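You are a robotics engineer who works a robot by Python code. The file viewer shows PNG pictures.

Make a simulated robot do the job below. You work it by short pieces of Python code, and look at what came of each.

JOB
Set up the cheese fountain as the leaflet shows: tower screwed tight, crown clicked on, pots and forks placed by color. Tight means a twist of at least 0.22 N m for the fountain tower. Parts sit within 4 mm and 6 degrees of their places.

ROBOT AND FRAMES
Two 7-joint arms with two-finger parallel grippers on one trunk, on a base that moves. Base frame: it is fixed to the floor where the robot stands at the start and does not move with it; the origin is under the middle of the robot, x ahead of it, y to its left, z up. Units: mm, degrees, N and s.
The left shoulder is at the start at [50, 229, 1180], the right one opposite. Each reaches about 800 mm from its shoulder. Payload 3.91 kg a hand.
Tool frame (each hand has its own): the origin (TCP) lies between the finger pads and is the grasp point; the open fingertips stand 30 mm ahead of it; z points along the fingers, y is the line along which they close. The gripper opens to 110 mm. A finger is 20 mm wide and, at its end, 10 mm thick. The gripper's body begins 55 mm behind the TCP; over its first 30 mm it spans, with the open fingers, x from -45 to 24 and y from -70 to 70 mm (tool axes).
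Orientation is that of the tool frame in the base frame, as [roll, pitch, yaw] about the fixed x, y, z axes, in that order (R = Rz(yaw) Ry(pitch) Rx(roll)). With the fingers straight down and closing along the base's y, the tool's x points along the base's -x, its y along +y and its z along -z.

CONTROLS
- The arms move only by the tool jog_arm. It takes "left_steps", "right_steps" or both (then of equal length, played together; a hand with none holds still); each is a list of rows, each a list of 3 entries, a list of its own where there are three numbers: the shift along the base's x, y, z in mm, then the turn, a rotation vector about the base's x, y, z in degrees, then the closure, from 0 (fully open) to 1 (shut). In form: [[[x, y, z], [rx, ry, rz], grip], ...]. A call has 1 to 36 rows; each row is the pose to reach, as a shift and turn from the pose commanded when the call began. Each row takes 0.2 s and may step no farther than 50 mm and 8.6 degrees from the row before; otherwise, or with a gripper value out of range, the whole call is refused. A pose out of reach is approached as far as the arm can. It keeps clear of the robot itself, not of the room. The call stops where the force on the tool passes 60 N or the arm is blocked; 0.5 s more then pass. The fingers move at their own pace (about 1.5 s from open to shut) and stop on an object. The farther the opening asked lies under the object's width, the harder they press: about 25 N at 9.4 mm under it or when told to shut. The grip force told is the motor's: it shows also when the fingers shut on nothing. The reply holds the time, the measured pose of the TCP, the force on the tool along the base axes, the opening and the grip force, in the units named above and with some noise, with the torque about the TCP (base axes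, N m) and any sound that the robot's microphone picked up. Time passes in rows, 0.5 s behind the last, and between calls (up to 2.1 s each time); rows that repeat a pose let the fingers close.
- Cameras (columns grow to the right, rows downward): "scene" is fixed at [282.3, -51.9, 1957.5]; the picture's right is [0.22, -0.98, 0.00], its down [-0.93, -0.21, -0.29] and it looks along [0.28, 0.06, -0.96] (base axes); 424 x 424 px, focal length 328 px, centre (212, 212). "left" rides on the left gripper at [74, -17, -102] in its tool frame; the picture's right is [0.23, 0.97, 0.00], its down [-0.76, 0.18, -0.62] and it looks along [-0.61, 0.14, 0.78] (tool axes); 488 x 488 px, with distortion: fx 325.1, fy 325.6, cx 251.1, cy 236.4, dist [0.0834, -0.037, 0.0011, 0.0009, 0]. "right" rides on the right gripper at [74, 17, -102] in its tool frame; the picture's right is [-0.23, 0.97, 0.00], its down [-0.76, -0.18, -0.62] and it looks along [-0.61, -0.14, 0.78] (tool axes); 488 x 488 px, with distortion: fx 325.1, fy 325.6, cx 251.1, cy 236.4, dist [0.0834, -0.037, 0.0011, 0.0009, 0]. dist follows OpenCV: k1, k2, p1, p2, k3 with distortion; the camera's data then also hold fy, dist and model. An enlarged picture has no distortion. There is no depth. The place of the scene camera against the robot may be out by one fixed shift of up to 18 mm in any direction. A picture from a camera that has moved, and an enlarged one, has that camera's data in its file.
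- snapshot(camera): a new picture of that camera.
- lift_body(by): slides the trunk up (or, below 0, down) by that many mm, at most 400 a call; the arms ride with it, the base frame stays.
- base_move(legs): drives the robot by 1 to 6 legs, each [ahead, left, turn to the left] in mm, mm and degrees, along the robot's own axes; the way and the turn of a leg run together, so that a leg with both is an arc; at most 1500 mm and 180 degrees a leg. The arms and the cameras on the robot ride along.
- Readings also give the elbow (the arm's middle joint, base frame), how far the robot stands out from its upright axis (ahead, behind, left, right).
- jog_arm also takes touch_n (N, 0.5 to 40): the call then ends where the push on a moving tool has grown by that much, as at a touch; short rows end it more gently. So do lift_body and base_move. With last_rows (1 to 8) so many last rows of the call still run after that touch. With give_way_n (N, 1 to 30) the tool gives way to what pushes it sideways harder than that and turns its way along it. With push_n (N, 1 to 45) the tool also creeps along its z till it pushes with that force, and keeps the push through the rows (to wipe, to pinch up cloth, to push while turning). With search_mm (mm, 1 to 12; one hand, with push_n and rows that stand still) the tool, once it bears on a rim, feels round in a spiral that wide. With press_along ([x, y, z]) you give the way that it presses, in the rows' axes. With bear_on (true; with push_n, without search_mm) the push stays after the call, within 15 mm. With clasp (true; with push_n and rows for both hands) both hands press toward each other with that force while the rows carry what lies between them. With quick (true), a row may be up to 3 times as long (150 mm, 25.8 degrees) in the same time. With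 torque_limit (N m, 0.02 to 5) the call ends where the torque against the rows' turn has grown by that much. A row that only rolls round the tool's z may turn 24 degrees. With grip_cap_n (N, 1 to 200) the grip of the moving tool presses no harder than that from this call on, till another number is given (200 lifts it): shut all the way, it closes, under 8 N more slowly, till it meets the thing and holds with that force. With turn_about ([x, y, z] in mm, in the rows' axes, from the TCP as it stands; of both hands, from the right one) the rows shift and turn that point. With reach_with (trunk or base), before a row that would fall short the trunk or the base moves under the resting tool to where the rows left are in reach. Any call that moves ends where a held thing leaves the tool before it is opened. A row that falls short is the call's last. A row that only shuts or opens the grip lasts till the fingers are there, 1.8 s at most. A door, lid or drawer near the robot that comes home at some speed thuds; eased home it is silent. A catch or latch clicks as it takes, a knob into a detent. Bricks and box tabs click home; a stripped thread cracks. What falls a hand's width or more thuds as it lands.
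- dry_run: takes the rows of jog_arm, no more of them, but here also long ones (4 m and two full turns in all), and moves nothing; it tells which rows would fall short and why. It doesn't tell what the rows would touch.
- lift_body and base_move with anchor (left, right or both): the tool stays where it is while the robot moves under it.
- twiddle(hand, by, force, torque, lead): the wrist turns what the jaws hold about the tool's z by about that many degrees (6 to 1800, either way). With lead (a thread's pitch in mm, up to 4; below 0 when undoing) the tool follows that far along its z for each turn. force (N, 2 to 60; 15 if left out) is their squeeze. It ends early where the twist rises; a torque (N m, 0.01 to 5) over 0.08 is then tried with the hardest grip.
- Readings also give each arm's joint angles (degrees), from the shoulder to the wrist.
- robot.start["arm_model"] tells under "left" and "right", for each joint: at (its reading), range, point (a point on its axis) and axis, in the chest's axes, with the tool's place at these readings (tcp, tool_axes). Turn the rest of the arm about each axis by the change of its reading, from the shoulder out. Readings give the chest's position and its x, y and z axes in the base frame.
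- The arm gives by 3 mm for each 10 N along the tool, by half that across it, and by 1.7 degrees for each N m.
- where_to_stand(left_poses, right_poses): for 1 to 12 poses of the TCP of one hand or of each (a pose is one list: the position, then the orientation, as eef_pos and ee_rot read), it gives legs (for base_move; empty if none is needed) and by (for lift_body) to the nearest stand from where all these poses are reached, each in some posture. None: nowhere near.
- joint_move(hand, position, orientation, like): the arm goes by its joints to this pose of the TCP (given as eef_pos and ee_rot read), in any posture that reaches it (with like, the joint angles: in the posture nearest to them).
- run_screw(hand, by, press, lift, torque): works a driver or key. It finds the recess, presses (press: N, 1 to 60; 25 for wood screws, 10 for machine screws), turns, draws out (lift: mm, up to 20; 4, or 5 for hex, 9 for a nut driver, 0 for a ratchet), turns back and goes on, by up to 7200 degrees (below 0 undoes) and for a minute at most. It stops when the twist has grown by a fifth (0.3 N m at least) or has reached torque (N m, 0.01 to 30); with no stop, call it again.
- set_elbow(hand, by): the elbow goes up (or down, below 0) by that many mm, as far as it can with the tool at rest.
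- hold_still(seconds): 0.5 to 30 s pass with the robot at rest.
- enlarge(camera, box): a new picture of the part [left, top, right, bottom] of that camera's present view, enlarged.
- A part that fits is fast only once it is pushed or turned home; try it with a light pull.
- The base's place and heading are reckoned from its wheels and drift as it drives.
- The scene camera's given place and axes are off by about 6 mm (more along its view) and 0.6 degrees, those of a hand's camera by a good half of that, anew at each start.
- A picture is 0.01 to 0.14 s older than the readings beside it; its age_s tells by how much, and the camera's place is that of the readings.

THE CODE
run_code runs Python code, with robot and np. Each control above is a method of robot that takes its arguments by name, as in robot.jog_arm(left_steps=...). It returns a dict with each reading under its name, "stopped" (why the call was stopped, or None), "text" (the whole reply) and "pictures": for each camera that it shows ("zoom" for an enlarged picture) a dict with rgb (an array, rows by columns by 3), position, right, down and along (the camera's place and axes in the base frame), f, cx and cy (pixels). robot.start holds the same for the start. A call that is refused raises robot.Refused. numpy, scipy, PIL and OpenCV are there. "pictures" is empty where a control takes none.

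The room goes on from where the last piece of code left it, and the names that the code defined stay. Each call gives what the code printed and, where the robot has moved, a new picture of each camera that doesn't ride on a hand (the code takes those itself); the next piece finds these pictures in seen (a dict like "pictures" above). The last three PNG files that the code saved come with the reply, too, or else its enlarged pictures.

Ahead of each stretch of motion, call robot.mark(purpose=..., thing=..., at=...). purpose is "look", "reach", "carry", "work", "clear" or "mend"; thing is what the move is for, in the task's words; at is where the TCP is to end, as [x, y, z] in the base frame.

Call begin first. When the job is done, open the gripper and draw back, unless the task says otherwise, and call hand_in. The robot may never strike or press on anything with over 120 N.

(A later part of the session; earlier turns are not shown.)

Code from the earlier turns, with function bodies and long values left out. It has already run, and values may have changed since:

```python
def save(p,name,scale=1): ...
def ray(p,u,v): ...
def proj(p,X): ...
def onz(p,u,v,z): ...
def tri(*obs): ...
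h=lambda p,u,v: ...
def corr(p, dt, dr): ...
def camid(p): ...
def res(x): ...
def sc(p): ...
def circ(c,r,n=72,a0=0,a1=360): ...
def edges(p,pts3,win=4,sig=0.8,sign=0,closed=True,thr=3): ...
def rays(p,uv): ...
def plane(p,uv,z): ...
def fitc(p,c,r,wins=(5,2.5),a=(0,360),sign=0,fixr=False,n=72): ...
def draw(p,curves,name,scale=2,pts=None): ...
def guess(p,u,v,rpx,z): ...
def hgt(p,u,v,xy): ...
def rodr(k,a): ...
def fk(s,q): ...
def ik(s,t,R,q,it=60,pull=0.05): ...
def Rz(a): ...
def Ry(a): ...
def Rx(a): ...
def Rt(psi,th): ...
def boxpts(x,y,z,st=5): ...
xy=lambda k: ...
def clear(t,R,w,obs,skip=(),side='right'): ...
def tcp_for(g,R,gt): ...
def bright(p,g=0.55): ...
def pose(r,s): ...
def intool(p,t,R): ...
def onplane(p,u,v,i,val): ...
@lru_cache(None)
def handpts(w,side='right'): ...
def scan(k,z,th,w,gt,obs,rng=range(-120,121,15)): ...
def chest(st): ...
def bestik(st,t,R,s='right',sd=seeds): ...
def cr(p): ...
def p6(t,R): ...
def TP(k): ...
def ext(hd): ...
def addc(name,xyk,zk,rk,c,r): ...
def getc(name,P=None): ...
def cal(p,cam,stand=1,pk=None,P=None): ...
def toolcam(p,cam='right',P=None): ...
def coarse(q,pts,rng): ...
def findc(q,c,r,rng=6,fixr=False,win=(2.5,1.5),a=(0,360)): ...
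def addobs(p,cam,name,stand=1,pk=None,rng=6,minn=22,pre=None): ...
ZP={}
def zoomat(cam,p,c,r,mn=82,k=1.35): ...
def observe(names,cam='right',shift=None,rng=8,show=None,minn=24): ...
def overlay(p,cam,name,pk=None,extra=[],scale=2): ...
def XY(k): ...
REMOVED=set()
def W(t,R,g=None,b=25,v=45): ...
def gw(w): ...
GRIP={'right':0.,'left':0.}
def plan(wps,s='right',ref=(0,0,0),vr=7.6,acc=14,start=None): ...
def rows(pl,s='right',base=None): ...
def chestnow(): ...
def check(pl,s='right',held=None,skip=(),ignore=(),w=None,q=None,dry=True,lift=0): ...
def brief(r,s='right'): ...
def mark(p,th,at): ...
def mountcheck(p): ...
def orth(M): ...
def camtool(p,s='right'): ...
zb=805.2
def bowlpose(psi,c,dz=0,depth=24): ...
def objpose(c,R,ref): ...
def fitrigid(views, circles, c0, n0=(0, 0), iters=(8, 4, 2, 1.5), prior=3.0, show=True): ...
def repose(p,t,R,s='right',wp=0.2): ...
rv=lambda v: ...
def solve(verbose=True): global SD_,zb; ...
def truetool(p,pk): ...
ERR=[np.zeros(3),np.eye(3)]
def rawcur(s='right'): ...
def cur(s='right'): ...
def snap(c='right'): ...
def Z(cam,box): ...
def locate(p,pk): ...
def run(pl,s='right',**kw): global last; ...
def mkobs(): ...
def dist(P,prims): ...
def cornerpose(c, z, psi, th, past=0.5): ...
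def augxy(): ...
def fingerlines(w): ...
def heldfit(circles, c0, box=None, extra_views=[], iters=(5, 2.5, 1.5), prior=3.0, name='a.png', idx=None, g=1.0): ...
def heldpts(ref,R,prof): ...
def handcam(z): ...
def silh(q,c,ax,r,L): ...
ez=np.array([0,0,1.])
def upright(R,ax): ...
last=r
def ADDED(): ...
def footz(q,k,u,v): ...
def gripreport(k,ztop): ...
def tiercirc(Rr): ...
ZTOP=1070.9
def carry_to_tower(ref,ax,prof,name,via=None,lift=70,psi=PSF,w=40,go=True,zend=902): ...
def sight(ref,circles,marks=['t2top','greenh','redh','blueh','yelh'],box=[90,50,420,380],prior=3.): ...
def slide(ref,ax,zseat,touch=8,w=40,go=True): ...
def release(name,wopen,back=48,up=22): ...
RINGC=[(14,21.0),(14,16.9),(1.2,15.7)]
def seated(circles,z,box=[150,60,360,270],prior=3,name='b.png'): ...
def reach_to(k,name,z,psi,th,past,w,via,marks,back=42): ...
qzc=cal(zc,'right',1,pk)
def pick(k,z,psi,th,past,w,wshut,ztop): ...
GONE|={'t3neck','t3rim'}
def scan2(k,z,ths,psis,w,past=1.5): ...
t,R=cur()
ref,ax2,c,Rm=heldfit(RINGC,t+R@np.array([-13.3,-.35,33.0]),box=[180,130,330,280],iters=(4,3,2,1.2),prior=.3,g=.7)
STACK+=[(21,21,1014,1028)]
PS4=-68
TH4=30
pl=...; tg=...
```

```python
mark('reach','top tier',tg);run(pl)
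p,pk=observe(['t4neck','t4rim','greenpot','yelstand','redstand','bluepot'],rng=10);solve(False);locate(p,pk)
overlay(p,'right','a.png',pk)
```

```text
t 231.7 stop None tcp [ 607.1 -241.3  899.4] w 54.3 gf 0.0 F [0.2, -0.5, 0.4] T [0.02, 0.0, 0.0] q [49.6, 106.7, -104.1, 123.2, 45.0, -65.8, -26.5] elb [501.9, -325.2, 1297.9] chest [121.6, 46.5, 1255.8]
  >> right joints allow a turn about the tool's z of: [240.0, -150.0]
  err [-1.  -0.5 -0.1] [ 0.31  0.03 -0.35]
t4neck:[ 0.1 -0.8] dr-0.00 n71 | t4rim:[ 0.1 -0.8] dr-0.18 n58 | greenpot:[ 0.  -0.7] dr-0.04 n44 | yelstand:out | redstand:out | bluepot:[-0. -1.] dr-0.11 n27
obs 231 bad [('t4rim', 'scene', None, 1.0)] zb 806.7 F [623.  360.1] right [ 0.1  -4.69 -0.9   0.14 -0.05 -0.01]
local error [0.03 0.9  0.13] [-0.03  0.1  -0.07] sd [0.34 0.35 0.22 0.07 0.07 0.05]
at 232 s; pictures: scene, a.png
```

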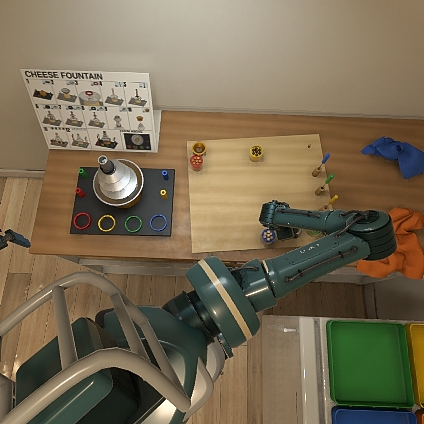

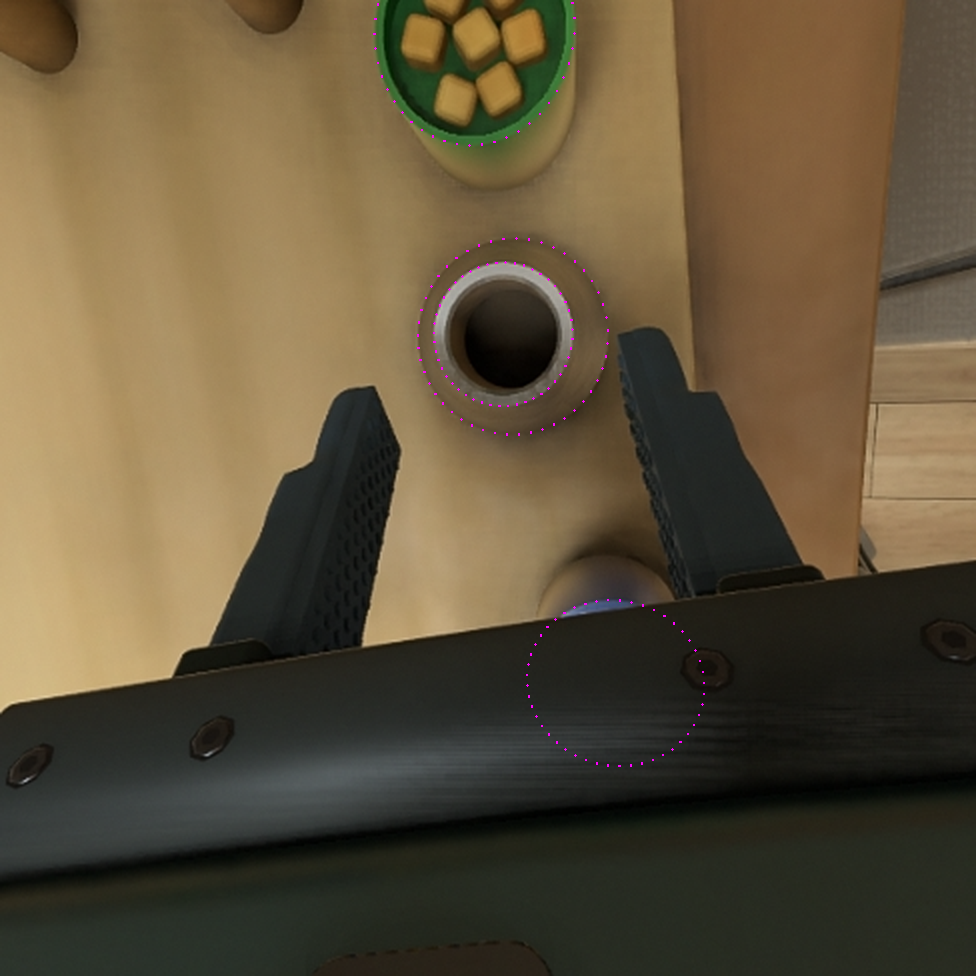

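```python
def centred(c):
    t,R=cur();x=R.T@(np.array(c,float)-t);x[1]=-.35;return t+R@x
pick('t4',20.3,PS4,TH4,-1.5,50,28,28)
T4C=tiercirc(31.1)
ref,ax,c,Rm=heldfit(T4C,centred([*XY('t4'),zb]),box=[150,110,350,310],iters=(6,4,3,2,1.2),name='b.png',prior=1,g=.8);print(ref,ax)
REMOVED.add('t4');GONE|={'t4neck','t4rim'}
assert 37.5<last['right_width']<41 and abs(c[2]-zb)<3
t,R=cur();ax=R.T@ez
via=[W(t+[4,6,75],R,b=35,v=30),W([690,0,1040],Rz(50)@R,b=80)]
carry_to_tower(ref,ax,[(0,31.3),(28,20)],'top tier',via=via,zend=1028)
ref,ax2=sight(ref,T4C,box=[150,110,350,310],prior=1)
```

```text
t 233.6 stop None tcp [ 616.5 -259.8  858.3] w 38.7 gf 24.9 F [-0.4, 0.3, 1.6] T [0.01, 0.03, -0.02] q [46.8, 100.9, -108.1, 114.7, 41.8, -59.3, -23.5] elb [520.1, -314.2, 1281.4] chest [121.4, 46.5, 1255.8]
  >> right joints allow a turn about the tool's z of: [210.0, -150.0]
  err [0.1 1.9 0.7] [-0.41  0.23 -0.02]
corner above board 21.0 top centre in tool [-3.4  0.6 25.5]
fit [ 6.1996e+02 -2.6716e+02  8.0670e+02 -1.9000e-01  9.0000e-02] inliers 164 / 164
[-18.36912906  -0.40921916  49.17970094] [ 0.5022588   0.00355292 -0.86471005]
22 rows; ik err 0.0 margin 6 q_end [  87.   31.  -79.   95.   58.  -94. -103.] elbow [ 615.   24. 1243.] | held/greenpot:15.4@0 held/tower2:16.9@21 fing/tower2:26.0@21 fing/board:27.7@0 fing/greenpot:31.8@0 body/bluepot:36.6@0
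t 238.4 stop None tcp [ 614.7  354.7 1125.3] w 38.7 gf 24.6 F [0.3, 0.2, -0.4] T [-0.01, 0.0, 0.0] q [83.5, 30.7, -75.3, 95.6, 55.7, -95.4, -104.6] elb [614.9, 25.3, 1229.2] chest [121.7, 46.4, 1255.8]
  >> right joints allow a turn about the tool's z of: [300.0, -70.0]
  err [-0.6  0.2 -1.7] [ 0.09  0.27 -0.16]
t2top:[-1.3  0.4] dr-0.02 n72 | greenh:[-0.9  0.5] dr0.00 n71 | redh:[-0.9  0.6] dr0.00 n72 | blueh:[-1.4  0.6] dr0.00 n72 | yelh:[-1.3  0.8] dr-0.01 n72
obs 236 bad [('t4rim', 'scene', None, 1.0)] zb 806.7 F [622.9 360.1] right [ 0.1  -4.68 -0.92  0.14 -0.05 -0.01]
local error [ 1.37 -0.64  0.2 ] [-0.06  0.1   0.15] sd [0.23 0.3  0.19 0.04 0.03 0.02]
fit [ 6.23480e+02  3.58570e+02  1.07364e+03 -1.30000e-01  1.70000e-01] inliers 176 / 176
ref [-18.49  -0.38  49.23] moved in grip [-0.12  0.02  0.05] bottom - tower [ 0.49 -1.35  2.74] lean [0.17 0.13]
at 238 s; pictures: scene, b.png, a.png
```

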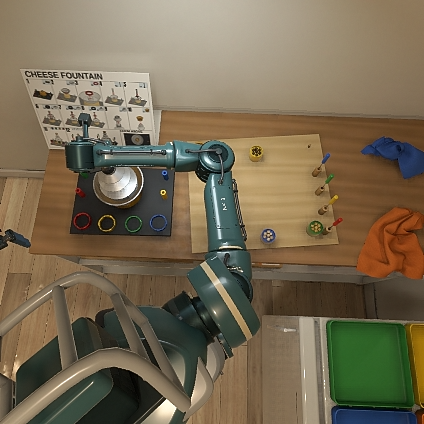

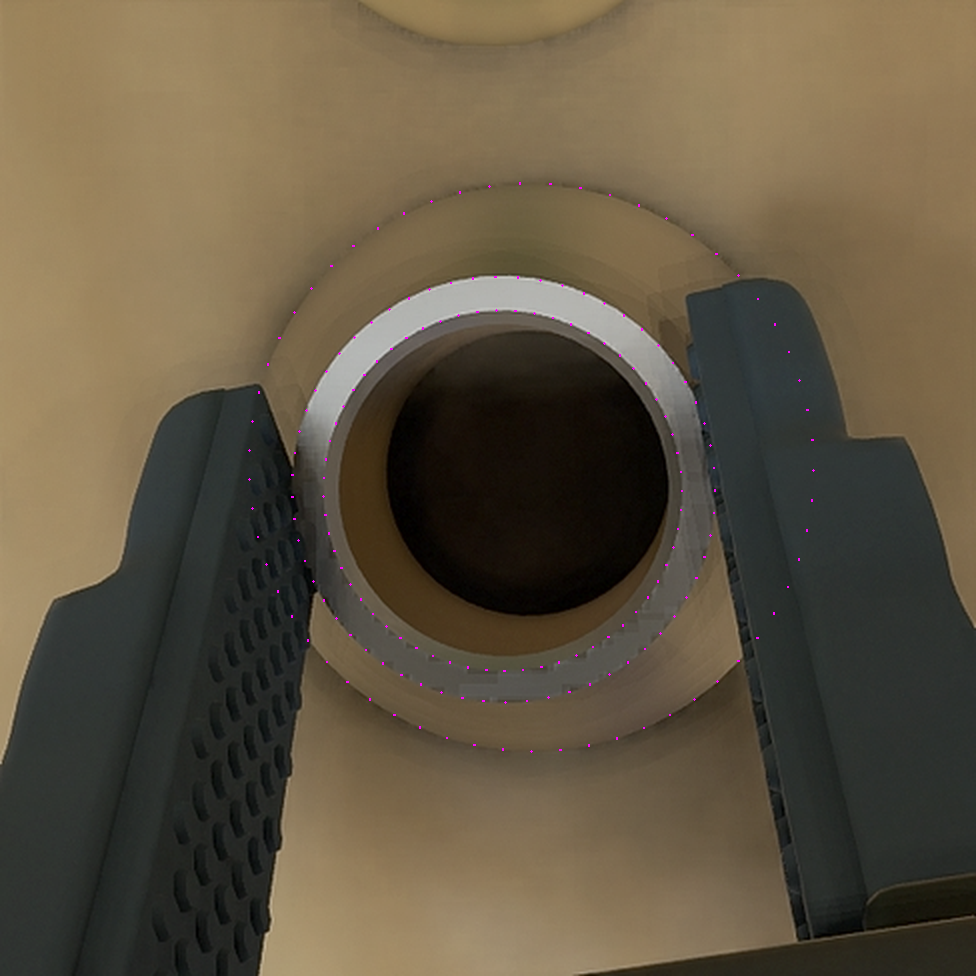

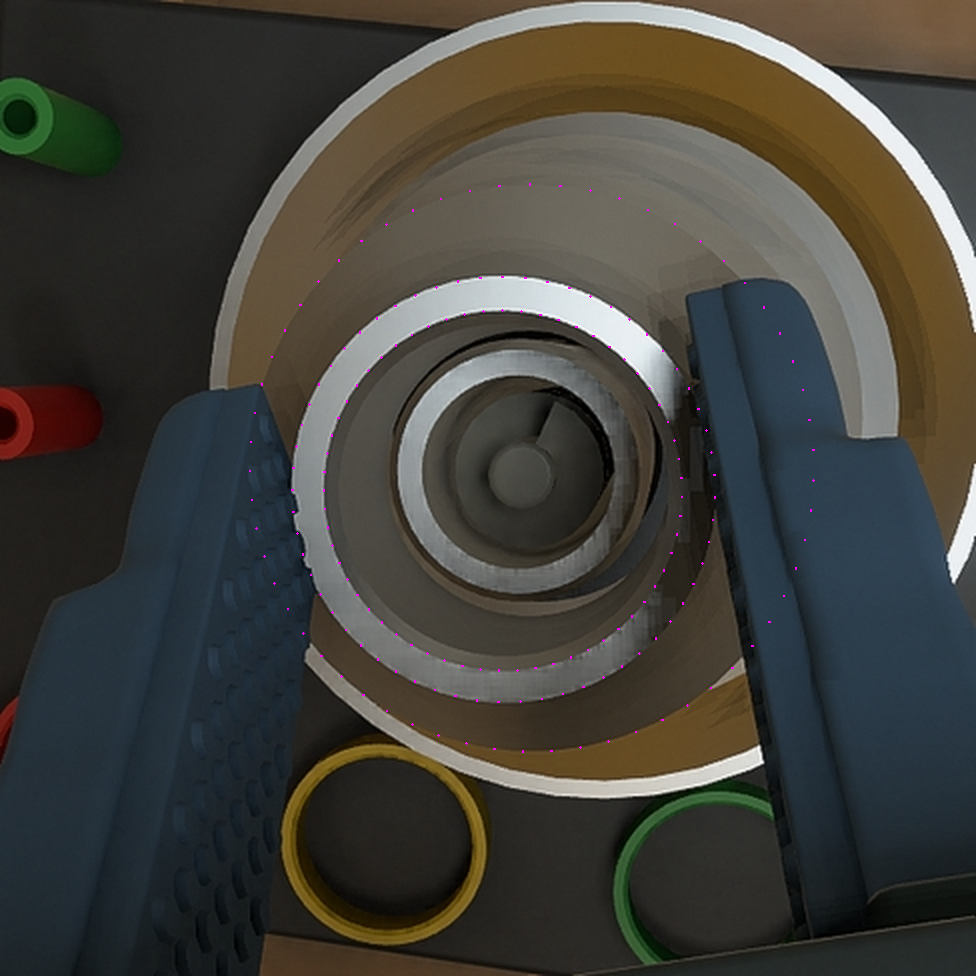

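```python
slide(ref,ax2,1028.6)
```

```text
7 rows; ik err 0.0 margin 20 q_end [  83.   32.  -83.   96.   54.  -88. -101.] elbow [ 615.   20. 1224.] | body/tower2:58.8@6 arm/tower2:139.0@6 fing/base:142.4@6 fing/bowl:157.2@6 body/bowl:203.6@6 body/base:210.0@6
t 240.8 stop None tcp [ 615.5  354.1 1080.3] w 38.7 gf 25.0 F [0.2, 0.1, 0.3] T [0.0, 0.0, -0.02] q [79.0, 31.0, -77.7, 95.8, 51.7, -91.3, -102.8] elb [611.7, 21.0, 1207.9] chest [121.6, 46.5, 1255.8]
  >> right joints allow a turn about the tool's z of: [340.0, -80.0]
  err [ 1.5 -1.9  2.1] [-0.05  0.21  0.05]
part at [ 624.2  358.  1028.6] seat 1028.6
at 241 s; pictures: scene
```

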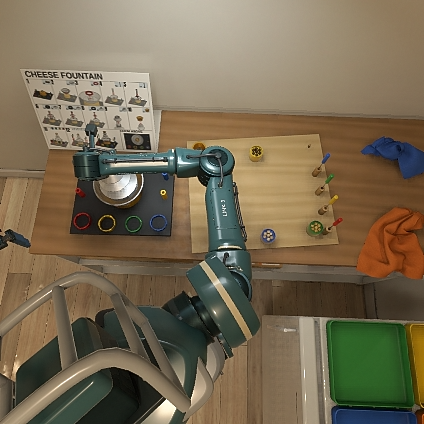

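```python
release('top tier',60,back=25,up=50)
STACK+=[(31.3,20,1028,1046),(20,20,1046,1056.5)]
seated(T4C,1028.2,box=[150,80,350,280],prior=1)
ERR[0]=np.array([.3,0,0]);ERR[1]=np.eye(3)
PSC=8;THC=30;Rg=Rt(PSC,THC);tg=tcp_for([*XY('crown'),zb+24],Rg,(0,0,16));hov=tg-Rg[:,2]*52
pl=plan([W([680,230,1090],Rt(20,THC),gw(68),b=60),W(hov+[-25,5,50],Rg,gw(68),b=30),W(hov,Rg,gw(68))]);q=check(pl)
check(plan([W(tg,Rg,gw(64))],start=(hov,Rg)),q=q,w=64,dry=False,skip=('crown',));
```

```text
t 242.4 stop None tcp [ 594.7  342.8 1129.8] w 59.6 gf 0.0 F [-0.2, 0.4, 0.4] T [-0.02, -0.02, -0.01] q [83.2, 31.2, -74.6, 100.9, 56.0, -98.4, -101.0] elb [614.3, 20.5, 1228.9] chest [121.5, 46.5, 1255.8]
  >> right joints allow a turn about the tool's z of: [290.0, -80.0]
  err [ 0.9  1.1 -0.5] [ 0. -0. -0.]
redh:[0.3 0.4] dr0.03 n72 | blueh:[0.3 0.1] dr0.01 n72 | yelh:[0.2 0.1] dr0.03 n72 | b2rim:[0.2 0.3] dr0.09 n65 | greenh:[0.4 0.4] dr0.02 n71
obs 241 bad [('t4rim', 'scene', None, 1.0)] zb 806.7 F [622.9 360.1] right [ 0.1  -4.69 -0.91  0.14 -0.05 -0.01]
local error [-0.21 -0.04 -0.53] [0.03 0.04 0.06] sd [0.4  0.45 0.2  0.07 0.05 0.03]
fit [ 6.23000e+02  3.59430e+02  1.02791e+03  2.60000e-01 -1.10000e-01] inliers 182 / 183
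SEATED at [ 0.0000e+00 -7.0000e-01  1.0279e+03] expected 1028.2
13 rows; ik err 0.0 margin 17 q_end [  61.   59.  -86.   82.   46.  -58. -102.] elbow [ 613. -140. 1171.] | fing/tower2:14.7@2 fing/redpot:23.3@12 fing/crown:32.5@12 fing/board:51.9@12 body/redpot:62.5@12 body/tower2:84.4@4
dry: every row is in reach
4 rows; ik err 0.0 margin 58 q_end [  58.   52.  -86.   68.   47.  -50. -106.] elbow [ 610. -111. 1148.] | fing/board:6.9@3 body/redpot:16.0@3 fing/redpot:22.0@3 body/crown:57.4@3 body/board:63.0@3 body/blueh:76.7@2
at 242 s; pictures: scene, b.png
```

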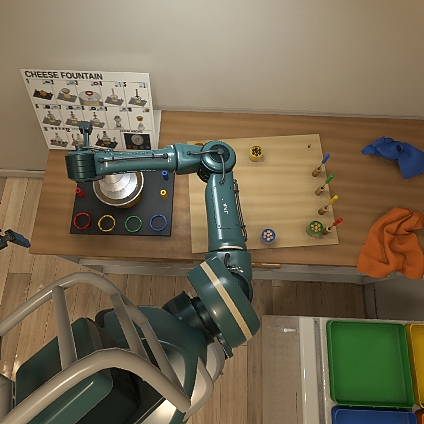

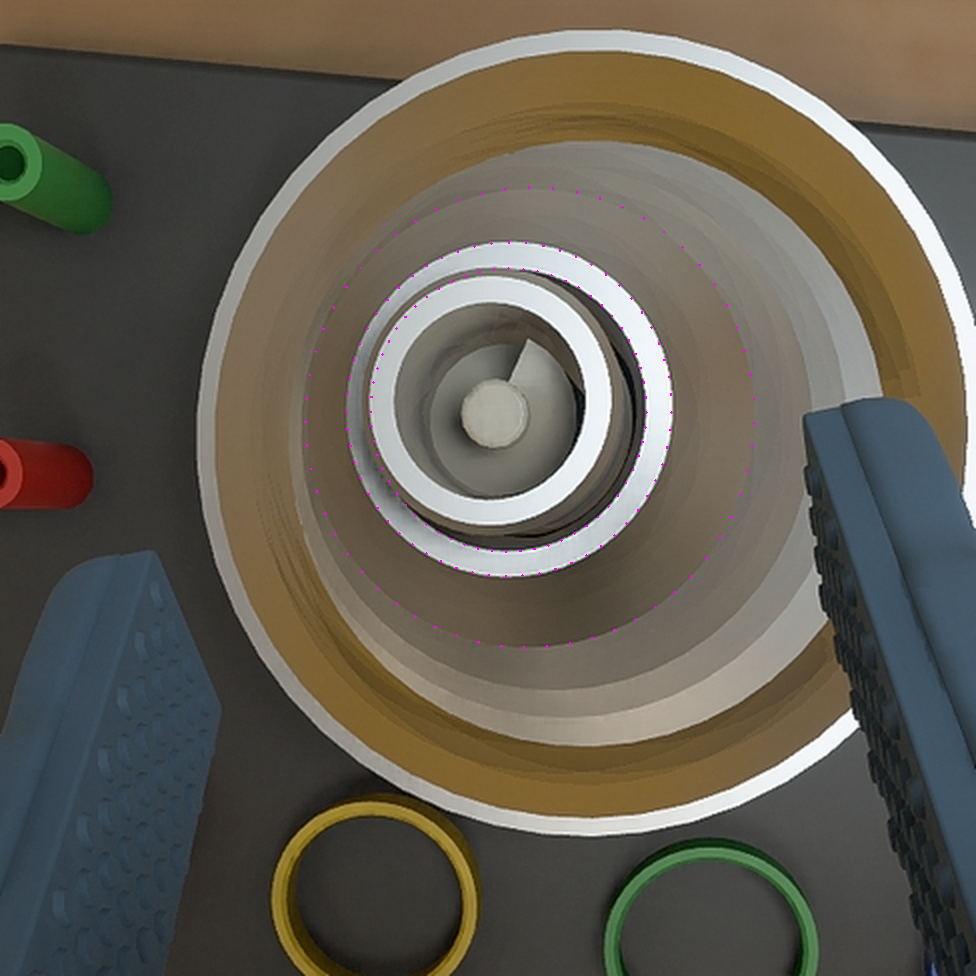

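```python
pl=plan([W([650,240,1125],Rt(22,THC),gw(68),b=50),W(hov+[-25,5,50],Rg,gw(68),b=30),W(hov,Rg,gw(68))]);q=check(pl,dry=False)
mark('reach','crown',tg);run(pl)
p,pk=observe(['crown','redpot','yelpot'],rng=10);solve(False);locate(p,pk)
overlay(p,'right','a.png',pk)
q=cal(ZP['crown'],'right',1,pk);c=getc('crown')[0]
print('inner rim',findc(q,c,22.5,0,win=(8,3,1.5))[:2],'hole',findc(q,c-[0,0,12],11,0,win=(8,3,1.5))[:2]);overlay(ZP['crown'],'right','b.png',pk)
```

```text
13 rows; ik err 0.0 margin 17 q_end [  61.   59.  -86.   82.   46.  -58. -102.] elbow [ 613. -140. 1172.] | fing/redpot:23.3@12 fing/tower2:29.3@1 fing/crown:32.5@12 fing/board:51.9@12 body/redpot:62.5@12 body/blueh:85.1@12
t 245.3 stop None tcp [813.3 126.2 888.6] w 67.6 gf 0.1 F [-0.1, -0.3, -0.2] T [0.03, 0.02, -0.01] q [58.4, 58.9, -82.1, 82.6, 44.2, -58.7, -102.5] elb [614.2, -144.8, 1165.7] chest [121.5, 46.5, 1255.8]
  >> right joints allow a turn about the tool's z of: [360.0, -80.0]
  err [-0.8 -2.1 -1. ] [-0.24 -0.14  0.05]
crown:[0. 0.] dr-0.09 n72 | redpot:[ 0.2 -0. ] dr-0.13 n52 | yelpot:out
obs 243 bad [('t4rim', 'scene', None, 1.0)] zb 806.7 F [622.9 360.1] right [ 0.1  -4.69 -0.91  0.14 -0.05 -0.01]
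local error [-0.05  0.02  0.44] [ 0.02  0.   -0.03] sd [0.33 0.33 0.31 0.09 0.09 0.08]
inner rim (array([848.1495918 , 133.02236709, 830.77876808]), np.float64(21.945327093749416)) hole (array([848.13885027, 132.96643247, 818.77876808]), np.float64(10.864841826949363))
at 245 s; pictures: scene, a.png, b.png
```

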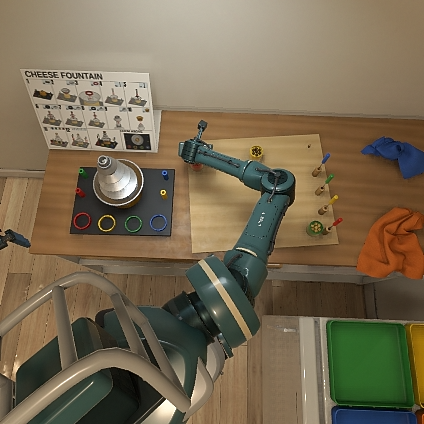

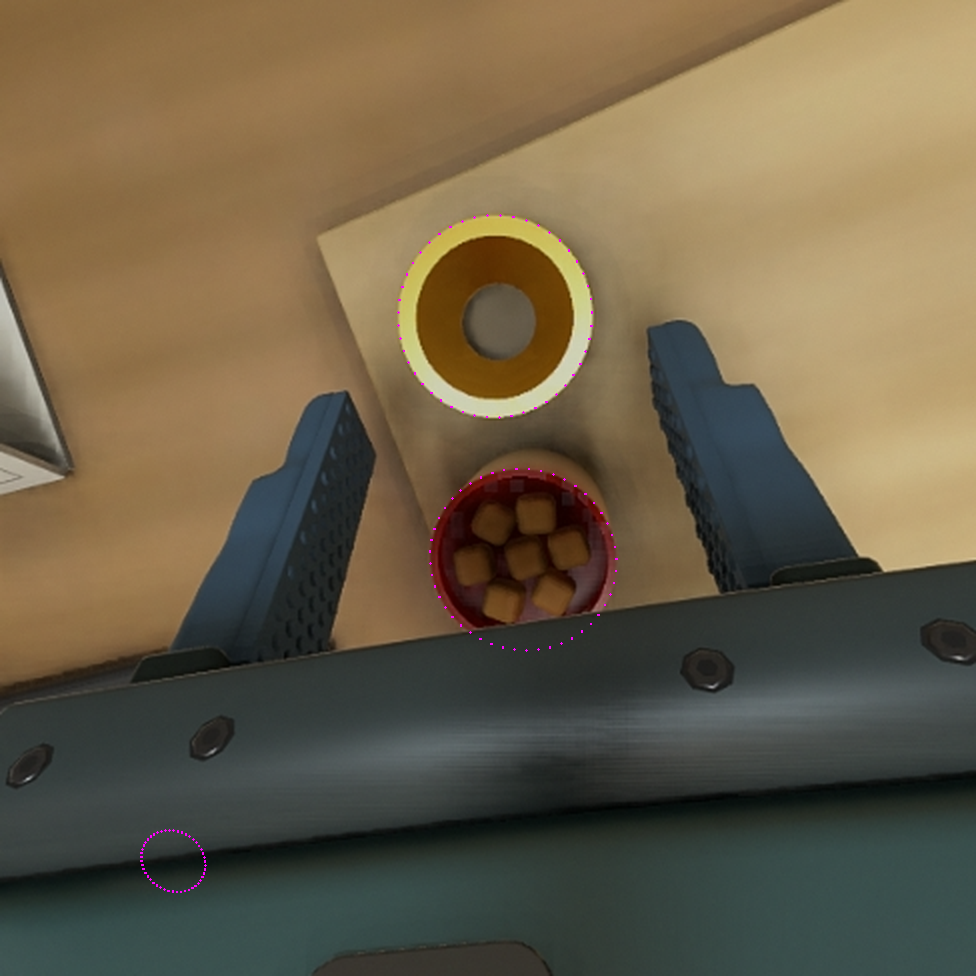

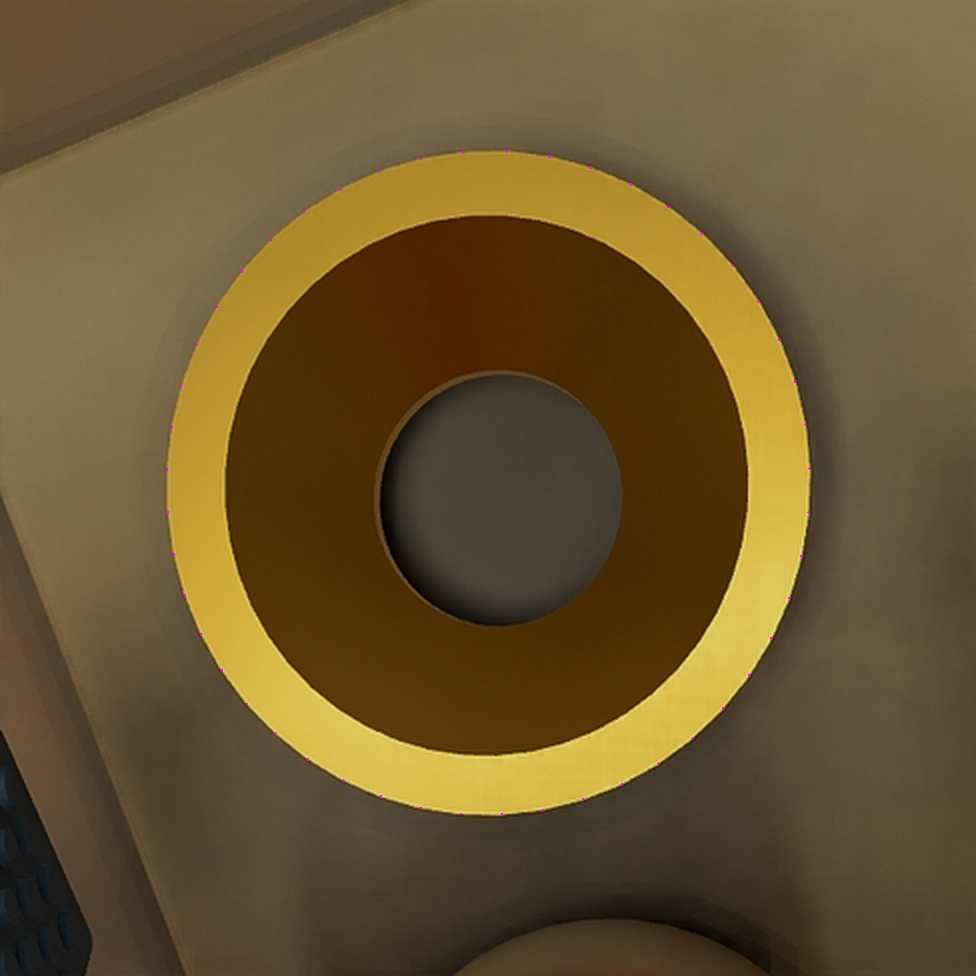

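```python
for z in (9,10,11,12,13):
    c_,r_,e_,m_=findc(qzc,[*XY('crown'),zb+z],11,0,win=(4,2,1.2));print(z,(c_[:2]-XY('crown')).round(2),round(r_,2),len(e_))
tg=tcp_for([*XY('crown'),zb+24],Rg,(0,0,16))
r=run(plan([W(tg,Rg,gw(63),v=22)])+[(tg,Rg,gw(40))]);gripreport('crown',24)
CRC=[(24,26.95),(24,21.95),(11,10.9)]
ref,ax,c,Rm=heldfit(CRC,centred([*XY('crown'),zb]),box=[150,110,350,310],iters=(8,6,4,3,2,1.2),name='b.png',prior=2,g=.8);print(ref,ax)
```

```text
9 [-0.41 -0.06] 10.73 12
10 [0.47 1.02] 11.13 41
11 [0.06 0.35] 10.98 43
12 [-0.4  -0.43] 10.93 43
13 [0.41 0.85] 10.81 31
t 247.0 stop None tcp [840.9 131.7 844.3] w 52.4 gf 25.0 F [-0.6, -0.6, 0.6] T [0.02, 0.02, 0.05] q [56.0, 51.9, -82.3, 67.6, 45.6, -50.8, -107.3] elb [609.2, -116.2, 1142.3] chest [121.6, 46.5, 1255.8]
  >> right joints allow a turn about the tool's z of: [360.0, -70.0]
  err [ 0.6 -0.2  0.2] [ 0.19  0.03 -0.13]
corner above board 7.3 top centre in tool [-0.6 -0.3 15.9]
fit [8.4784e+02 1.3310e+02 8.0652e+02 1.9000e-01 7.0000e-02] inliers 209 / 209
[-12.95042924  -0.27803709  36.65731168] [ 5.00720840e-01  8.86738254e-05 -8.65608822e-01]
at 247 s; pictures: scene, b.png
```

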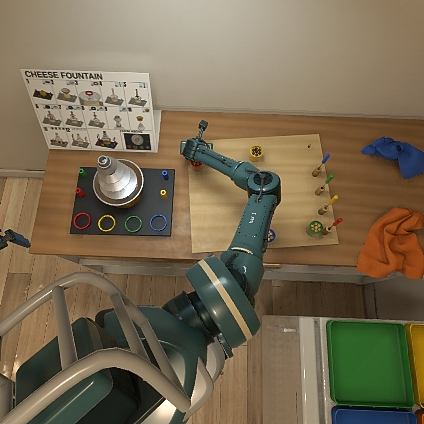

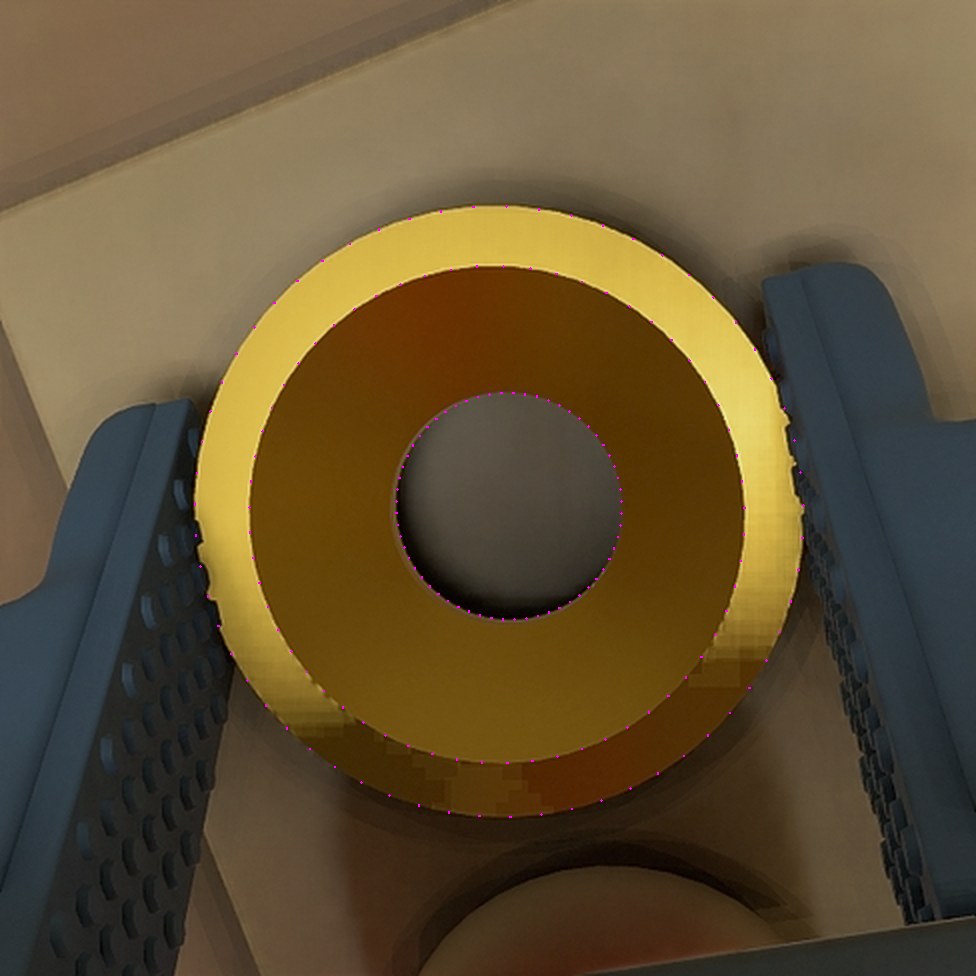

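```python
REMOVED.add('crown');GONE.add('crown')
t,R=cur()
carry_to_tower(ref,ax,[(0,20),(24,27)],'crown',via=[W(t+[0,0,100],R,b=40,v=30)],zend=1062,w=52)
ref,ax=sight(ref,CRC,box=[150,110,350,310],prior=2,marks=['greenh','redh','blueh','yelh','b2rim','yelring','greenring','t2top'])
```

```text
16 rows; ik err 0.0 margin 22 q_end [  87.   31.  -82.   95.   58.  -91. -102.] elbow [ 616.   21. 1243.] | held/tower2:6.8@15 held/redpot:12.0@0 fing/board:14.2@0 fing/tower2:16.1@15 fing/redpot:22.4@0 body/redpot:23.4@0
t 250.5 stop None tcp [ 615.6  358.5 1112.5] w 52.4 gf 25.6 F [0.4, -0.3, -1.0] T [-0.01, 0.0, -0.05] q [81.8, 30.1, -76.2, 94.8, 54.0, -93.6, -104.5] elb [611.4, 25.7, 1225.9] chest [121.3, 45.5, 1261.6]
  >> right joints allow a turn about the tool's z of: [340.0, -70.0]
  err [-1.4  2.4 -0.7] [-0.18 -0.17  0.11]
greenh:[ 0.1 -1.3] dr-0.05 n72 | redh:[ 0.5 -1.3] dr-0.05 n72 | blueh:[-0.3  0.2] dr-0.05 n72 | yelh:[0.  0.3] dr-0.03 n72 | b2rim:[ 0.2 -0.5] dr-0.52 n50 | yelring:[ 0.9 -0.6] dr-0.17 n54 | greenring:[ 0.7 -0.1] dr-0.17 n45 | t2top:[ 0.1 -0.3] dr-0.11 n35
obs 251 bad [('t4rim', 'scene', None, 1.0)] zb 806.7 F [622.9 360.1] right [ 0.1  -4.67 -0.93  0.14 -0.05 -0.02]
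local error [0.29 0.26 1.82] [ 0.05  0.03 -0.05] sd [0.21 0.24 0.17 0.03 0.03 0.02]
fit [ 6.21940e+02  3.62510e+02  1.07606e+03 -1.40000e-01  8.00000e-02] inliers 198 / 198
ref [-13.03  -0.33  36.67] moved in grip [-0.08 -0.05  0.01] bottom - tower [-1.03  2.59  5.16] lean [0.08 0.14]
at 251 s; pictures: scene, a.png
```

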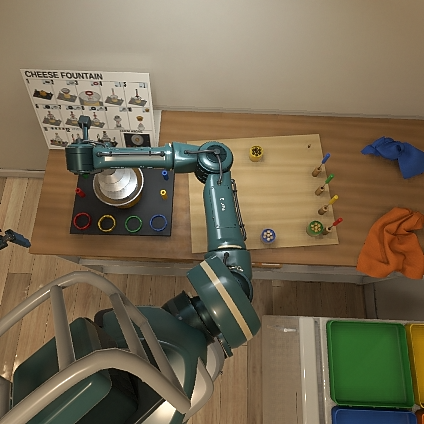

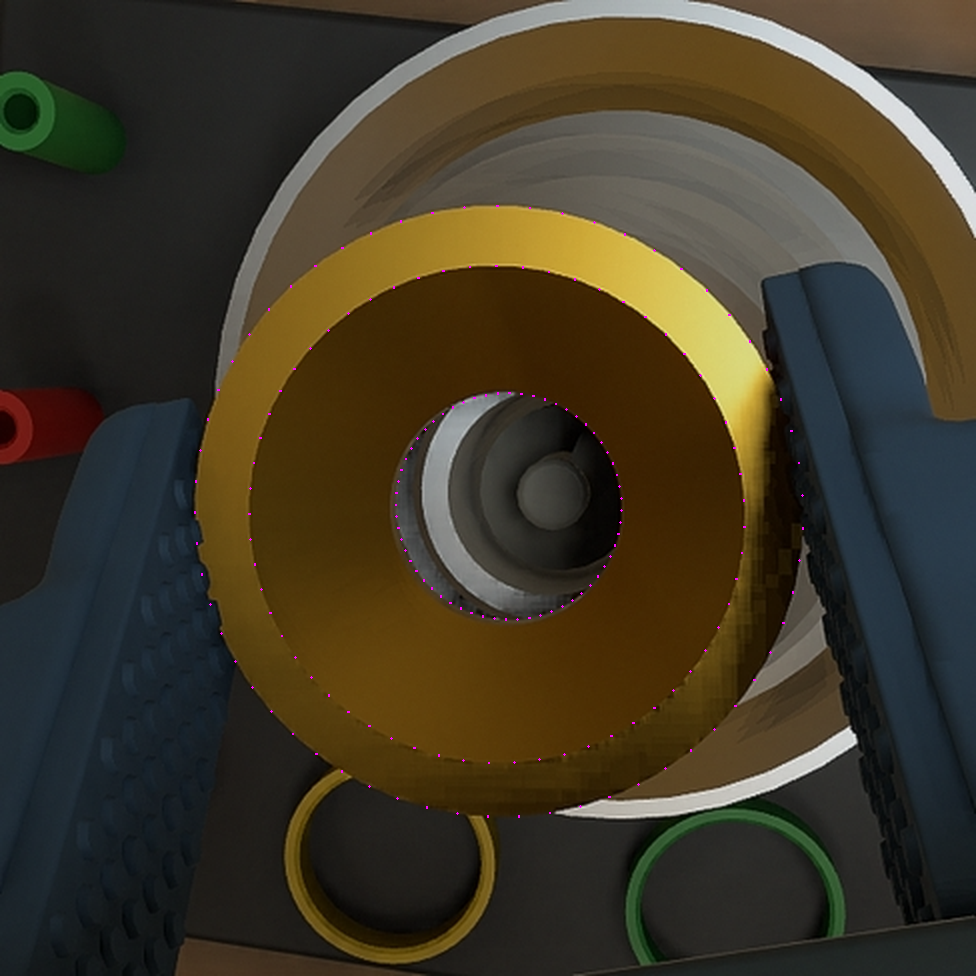

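```python
t,R=cur();RU=upright(R,ax);T_=XY('T');c=t+R@ref;aim=T_+0.15*(c[:2]-T_)
pl=plan([W(objpose([*aim,ZTOP+1.5],RU,ref),RU,v=3,b=1),W(objpose([*aim,1058],RU,ref),RU,v=3)],ref=ref,acc=3)
r=run(pl,touch_n=5);t,R=cur();print((t+R@ref).round(1))
ref2,ax2=sight(ref,CRC,box=[150,110,350,310],prior=2,marks=['greenh','redh','blueh','yelh','b2rim'])
```

```text
t 252.8 stop stopped in row 7 (right hand): the force on the tool changed by as much as was asked; the commanded pose now lies on the row's line, as far along as the tool got tcp [ 616.1  355.6 1098.8] w 52.4 gf 24.7 F [0.7, 0.1, 0.6] T [0.1, 0.07, -0.05] q [80.1, 30.9, -76.9, 95.5, 52.7, -92.1, -103.9] elb [612.5, 24.5, 1219.4] chest [121.1, 45.4, 1261.6]
  >> right joints allow a turn about the tool's z of: [340.0, -70.0] / heard: snap / stopped in row 7 (right hand): the force on the tool changed by as much as was asked; the commanded pose now lies on the row's line, as far along as the tool got
  err [-0.3 -0.6  4.4] [-0.04  0.25 -0.1 ]
[ 622.3  359.7 1062.3]
greenh:[-0.7 -0.5] dr0.02 n71 | redh:[-0.8 -0.5] dr0.02 n72 | blueh:[-0.7 -1.2] dr0.02 n72 | yelh:[-1.  -1.2] dr0.03 n72 | b2rim:[-0.9 -0.8] dr0.24 n49
obs 256 bad [('t4rim', 'scene', None, 1.0)] zb 806.7 F [622.9 360.1] right [ 0.1  -4.68 -0.94  0.14 -0.05 -0.02]
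local error [ 0.83  0.65 -1.2 ] [ 0.11 -0.06 -0.01] sd [0.37 0.42 0.18 0.07 0.05 0.02]
fit [ 6.23020e+02  3.60370e+02  1.05936e+03  8.10000e-01 -1.40000e-01] inliers 184 / 184
ref [-12.83  -0.53  36.76] moved in grip [ 0.2  -0.19  0.09] bottom - tower [  0.06   0.47 -11.54] lean [-0.14 -0.81]
at 253 s; pictures: scene, a.png
```

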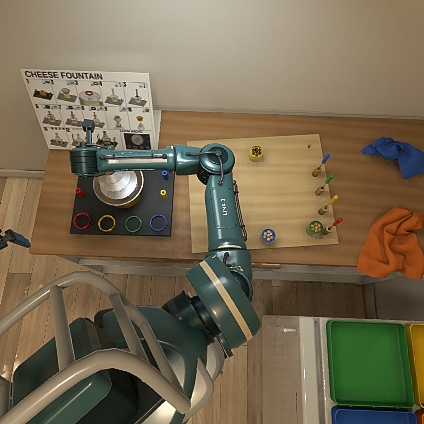

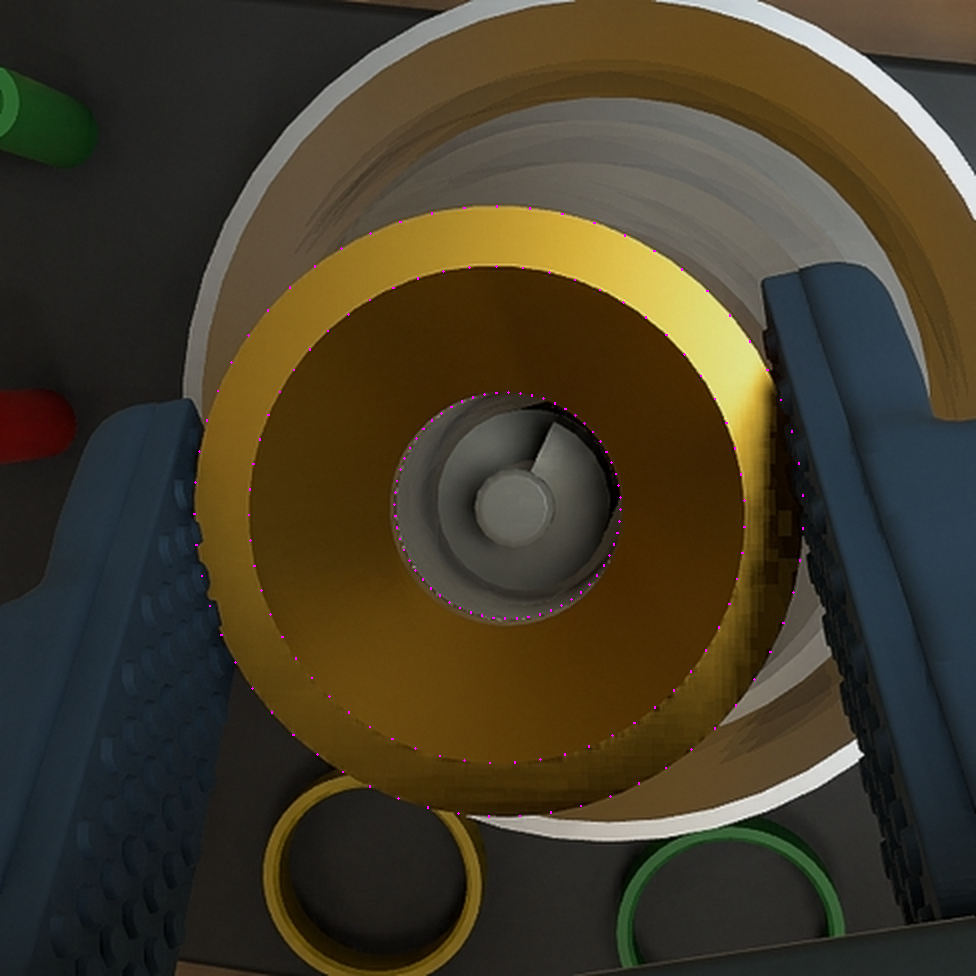

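```python
t,R=cur();mark('work','crown (light pull to check the click)',t)
g=GRIP['right']
r=robot.jog_arm(right_steps=[[[0,0,0.4*i],[0,0,0],g] for i in range(1,13)],touch_n=3);last=r;brief(r);print(cur()[0]-t)
ref2,ax2=sight(ref,CRC,box=[150,110,350,310],prior=2,marks=['greenh','redh','blueh','yelh','b2rim'])
```

```text
t 254.2 stop stopped in row 5 (right hand): the force on the tool changed by as much as was asked; the commanded pose now lies on the row's line, as far along as the tool got tcp [ 616.1  355.6 1098.8] w 52.4 gf 25.0 F [0.0, -0.7, -1.9] T [0.05, 0.1, -0.04] q [80.1, 30.9, -76.9, 95.4, 52.8, -92.1, -103.9] elb [612.5, 24.5, 1219.4] chest [121.2, 45.4, 1261.6]
  >> right joints allow a turn about the tool's z of: [340.0, -70.0] / stopped in row 5 (right hand): the force on the tool changed by as much as was asked; the commanded pose now lies on the row's line, as far along as the tool got
[0. 0. 0.]
greenh:[-0.8 -0.2] dr0.03 n72 | redh:[-1.  -0.2] dr0.03 n72 | blueh:[-0.5 -0.8] dr0.02 n72 | yelh:[-0.7 -0.8] dr0.02 n72 | b2rim:[-0.8 -0.5] dr0.22 n51
obs 261 bad [('t4rim', 'scene', None, 1.0)] zb 806.7 F [622.9 360.1] right [ 0.1  -4.68 -0.94  0.14 -0.05 -0.02]
local error [ 0.82  0.53 -1.16] [ 0.   -0.04 -0.16] sd [0.37 0.42 0.18 0.07 0.05 0.02]
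fit [ 622.95  360.39 1059.38    1.16   -0.  ] inliers 178 / 178
ref [-12.79  -0.66  36.8 ] moved in grip [ 0.24 -0.33  0.13] bottom - tower [  0.     0.49 -11.52] lean [-0.   -1.16]
at 254 s; pictures: scene, a.png
```

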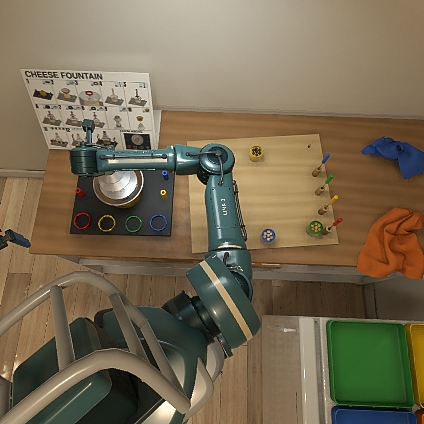

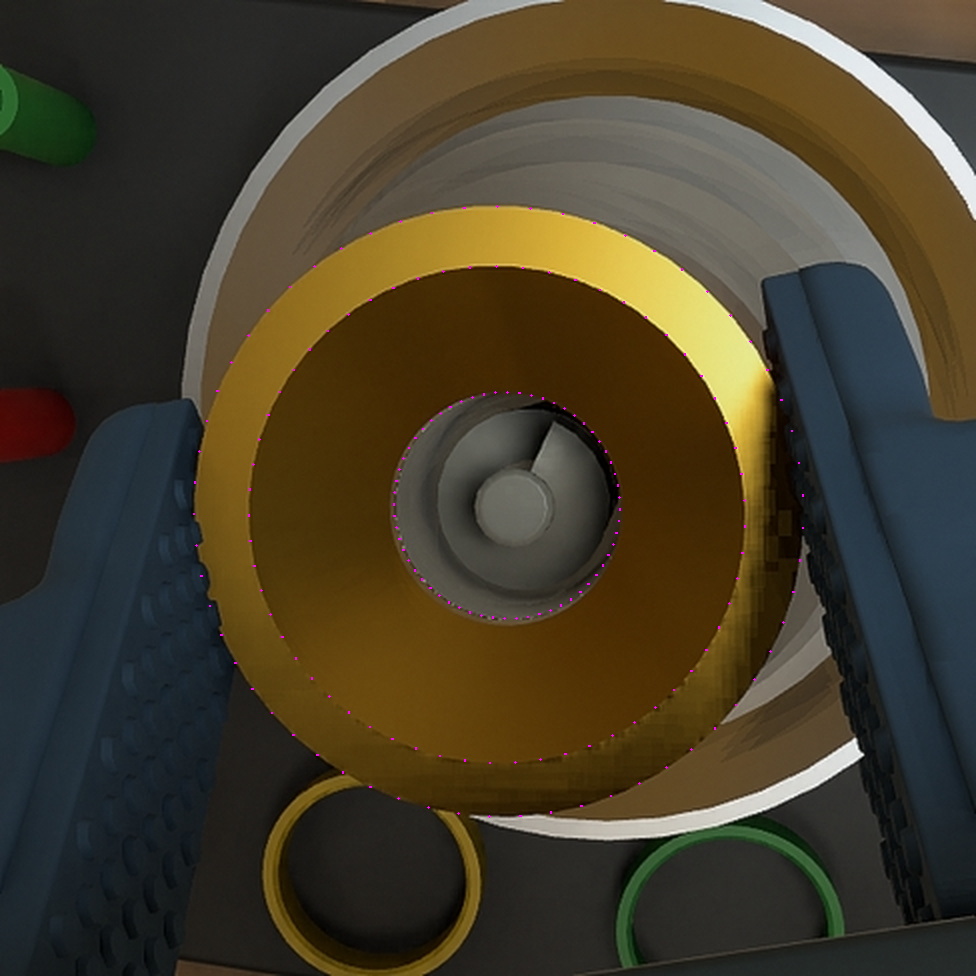

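```python
release('crown',70,back=32,up=48)
STACK+=[(20,27,1059,1083.5)]
seated(CRC,1059.5,box=[150,60,350,260],prior=2)
ERR[0]=np.array([.3,0,0]);ERR[1]=np.eye(3)
THP=38
scan2('greenpot',21,(THP,),range(-110,-29,10),60,past=0)
scan2('redpot',21,(THP,),range(-30,61,15),60,past=0)
pl,tg=reach_to('bluepot','blue pot',21,25,THP,0,64,lambda hv:[(np.array([610,200,1080]),Rt(28,THP)),(hv+[30,50,45],None)],None,back=46)
```

```text
t 255.9 stop None tcp [ 588.7  339.3 1145.9] w 70.4 gf 0.1 F [0.8, -0.7, -0.3] T [0.01, 0.01, 0.01] q [84.0, 31.2, -73.8, 101.9, 57.1, -99.8, -100.7] elb [612.1, 20.7, 1239.9] chest [121.2, 45.5, 1261.6]
  >> right joints allow a turn about the tool's z of: [280.0, -80.0]
  err [ 0.3 -0.2 -0.9] [ 0.  0. -0.]
redh:[-0.4 -0.4] dr0.02 n72 | blueh:[-0.1 -0.7] dr0.01 n72 | yelh:[-0.2 -0.8] dr0.02 n57 | b2rim:[-0.2 -0.6] dr0.12 n64 | greenh:[-0.3 -0.3] dr0.01 n71
obs 266 bad [('t4rim', 'scene', None, 1.0)] zb 806.7 F [622.9 360. ] right [ 0.1  -4.69 -0.93  0.14 -0.05 -0.02]
local error [ 0.54  0.66 -0.64] [ 0.04 -0.03 -0.16] sd [0.41 0.46 0.21 0.06 0.05 0.02]
fit [ 623.54  360.93 1058.96    2.75   -1.33] inliers 171 / 172
SEATED at [6.000e-01 9.000e-01 1.059e+03] expected 1059.5
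greenpot 38 -110:16redsta -100:22redsta -90:25yelsta -80:24yelsta -70:21redsta -60:15redsta -50:9redsta -40:4redsta -30:-2redsta
redpot 38 -30:31blueh -15:38blueh 0:38blueh 15:50redpot 30:50redpot 45:50redpot 60:50redpot
17 rows; ik err 61.2 margin 0 q_end [  57.  118. -142.  129.  -55.  -38.  -42.] elbow [ 438. -359. 1322.] | fing/tower2:18.8@2 fing/bluepot:19.6@15 fing/board:56.9@16 body/bluepot:95.8@16 body/tower2:99.2@3 body/board:102.4@16
dry: right hand would fall short: row 8, 9, 10, 11, 12, 13, 14, 15, 16, 17 (row 8: joint 4 at its end (1 is at the shoulder); short by 22.0 mm and 0.0 degrees; another posture of the arm reaches the last pose; with reach_with the robot looks for a place from which the rows are in reach)
4 rows; ik err 0.0 margin 5 q_end [  51.  104. -138.  123.  -52.  -45.  -35.] elbow [ 501. -329. 1289.] | fing/board:20.7@3 body/bluepot:49.8@3 body/board:66.1@3 fing/greenpot:99.4@2 body/greenpot:100.8@3 arm/bluepot:130.2@3
at 256 s; pictures: scene, b.png
```

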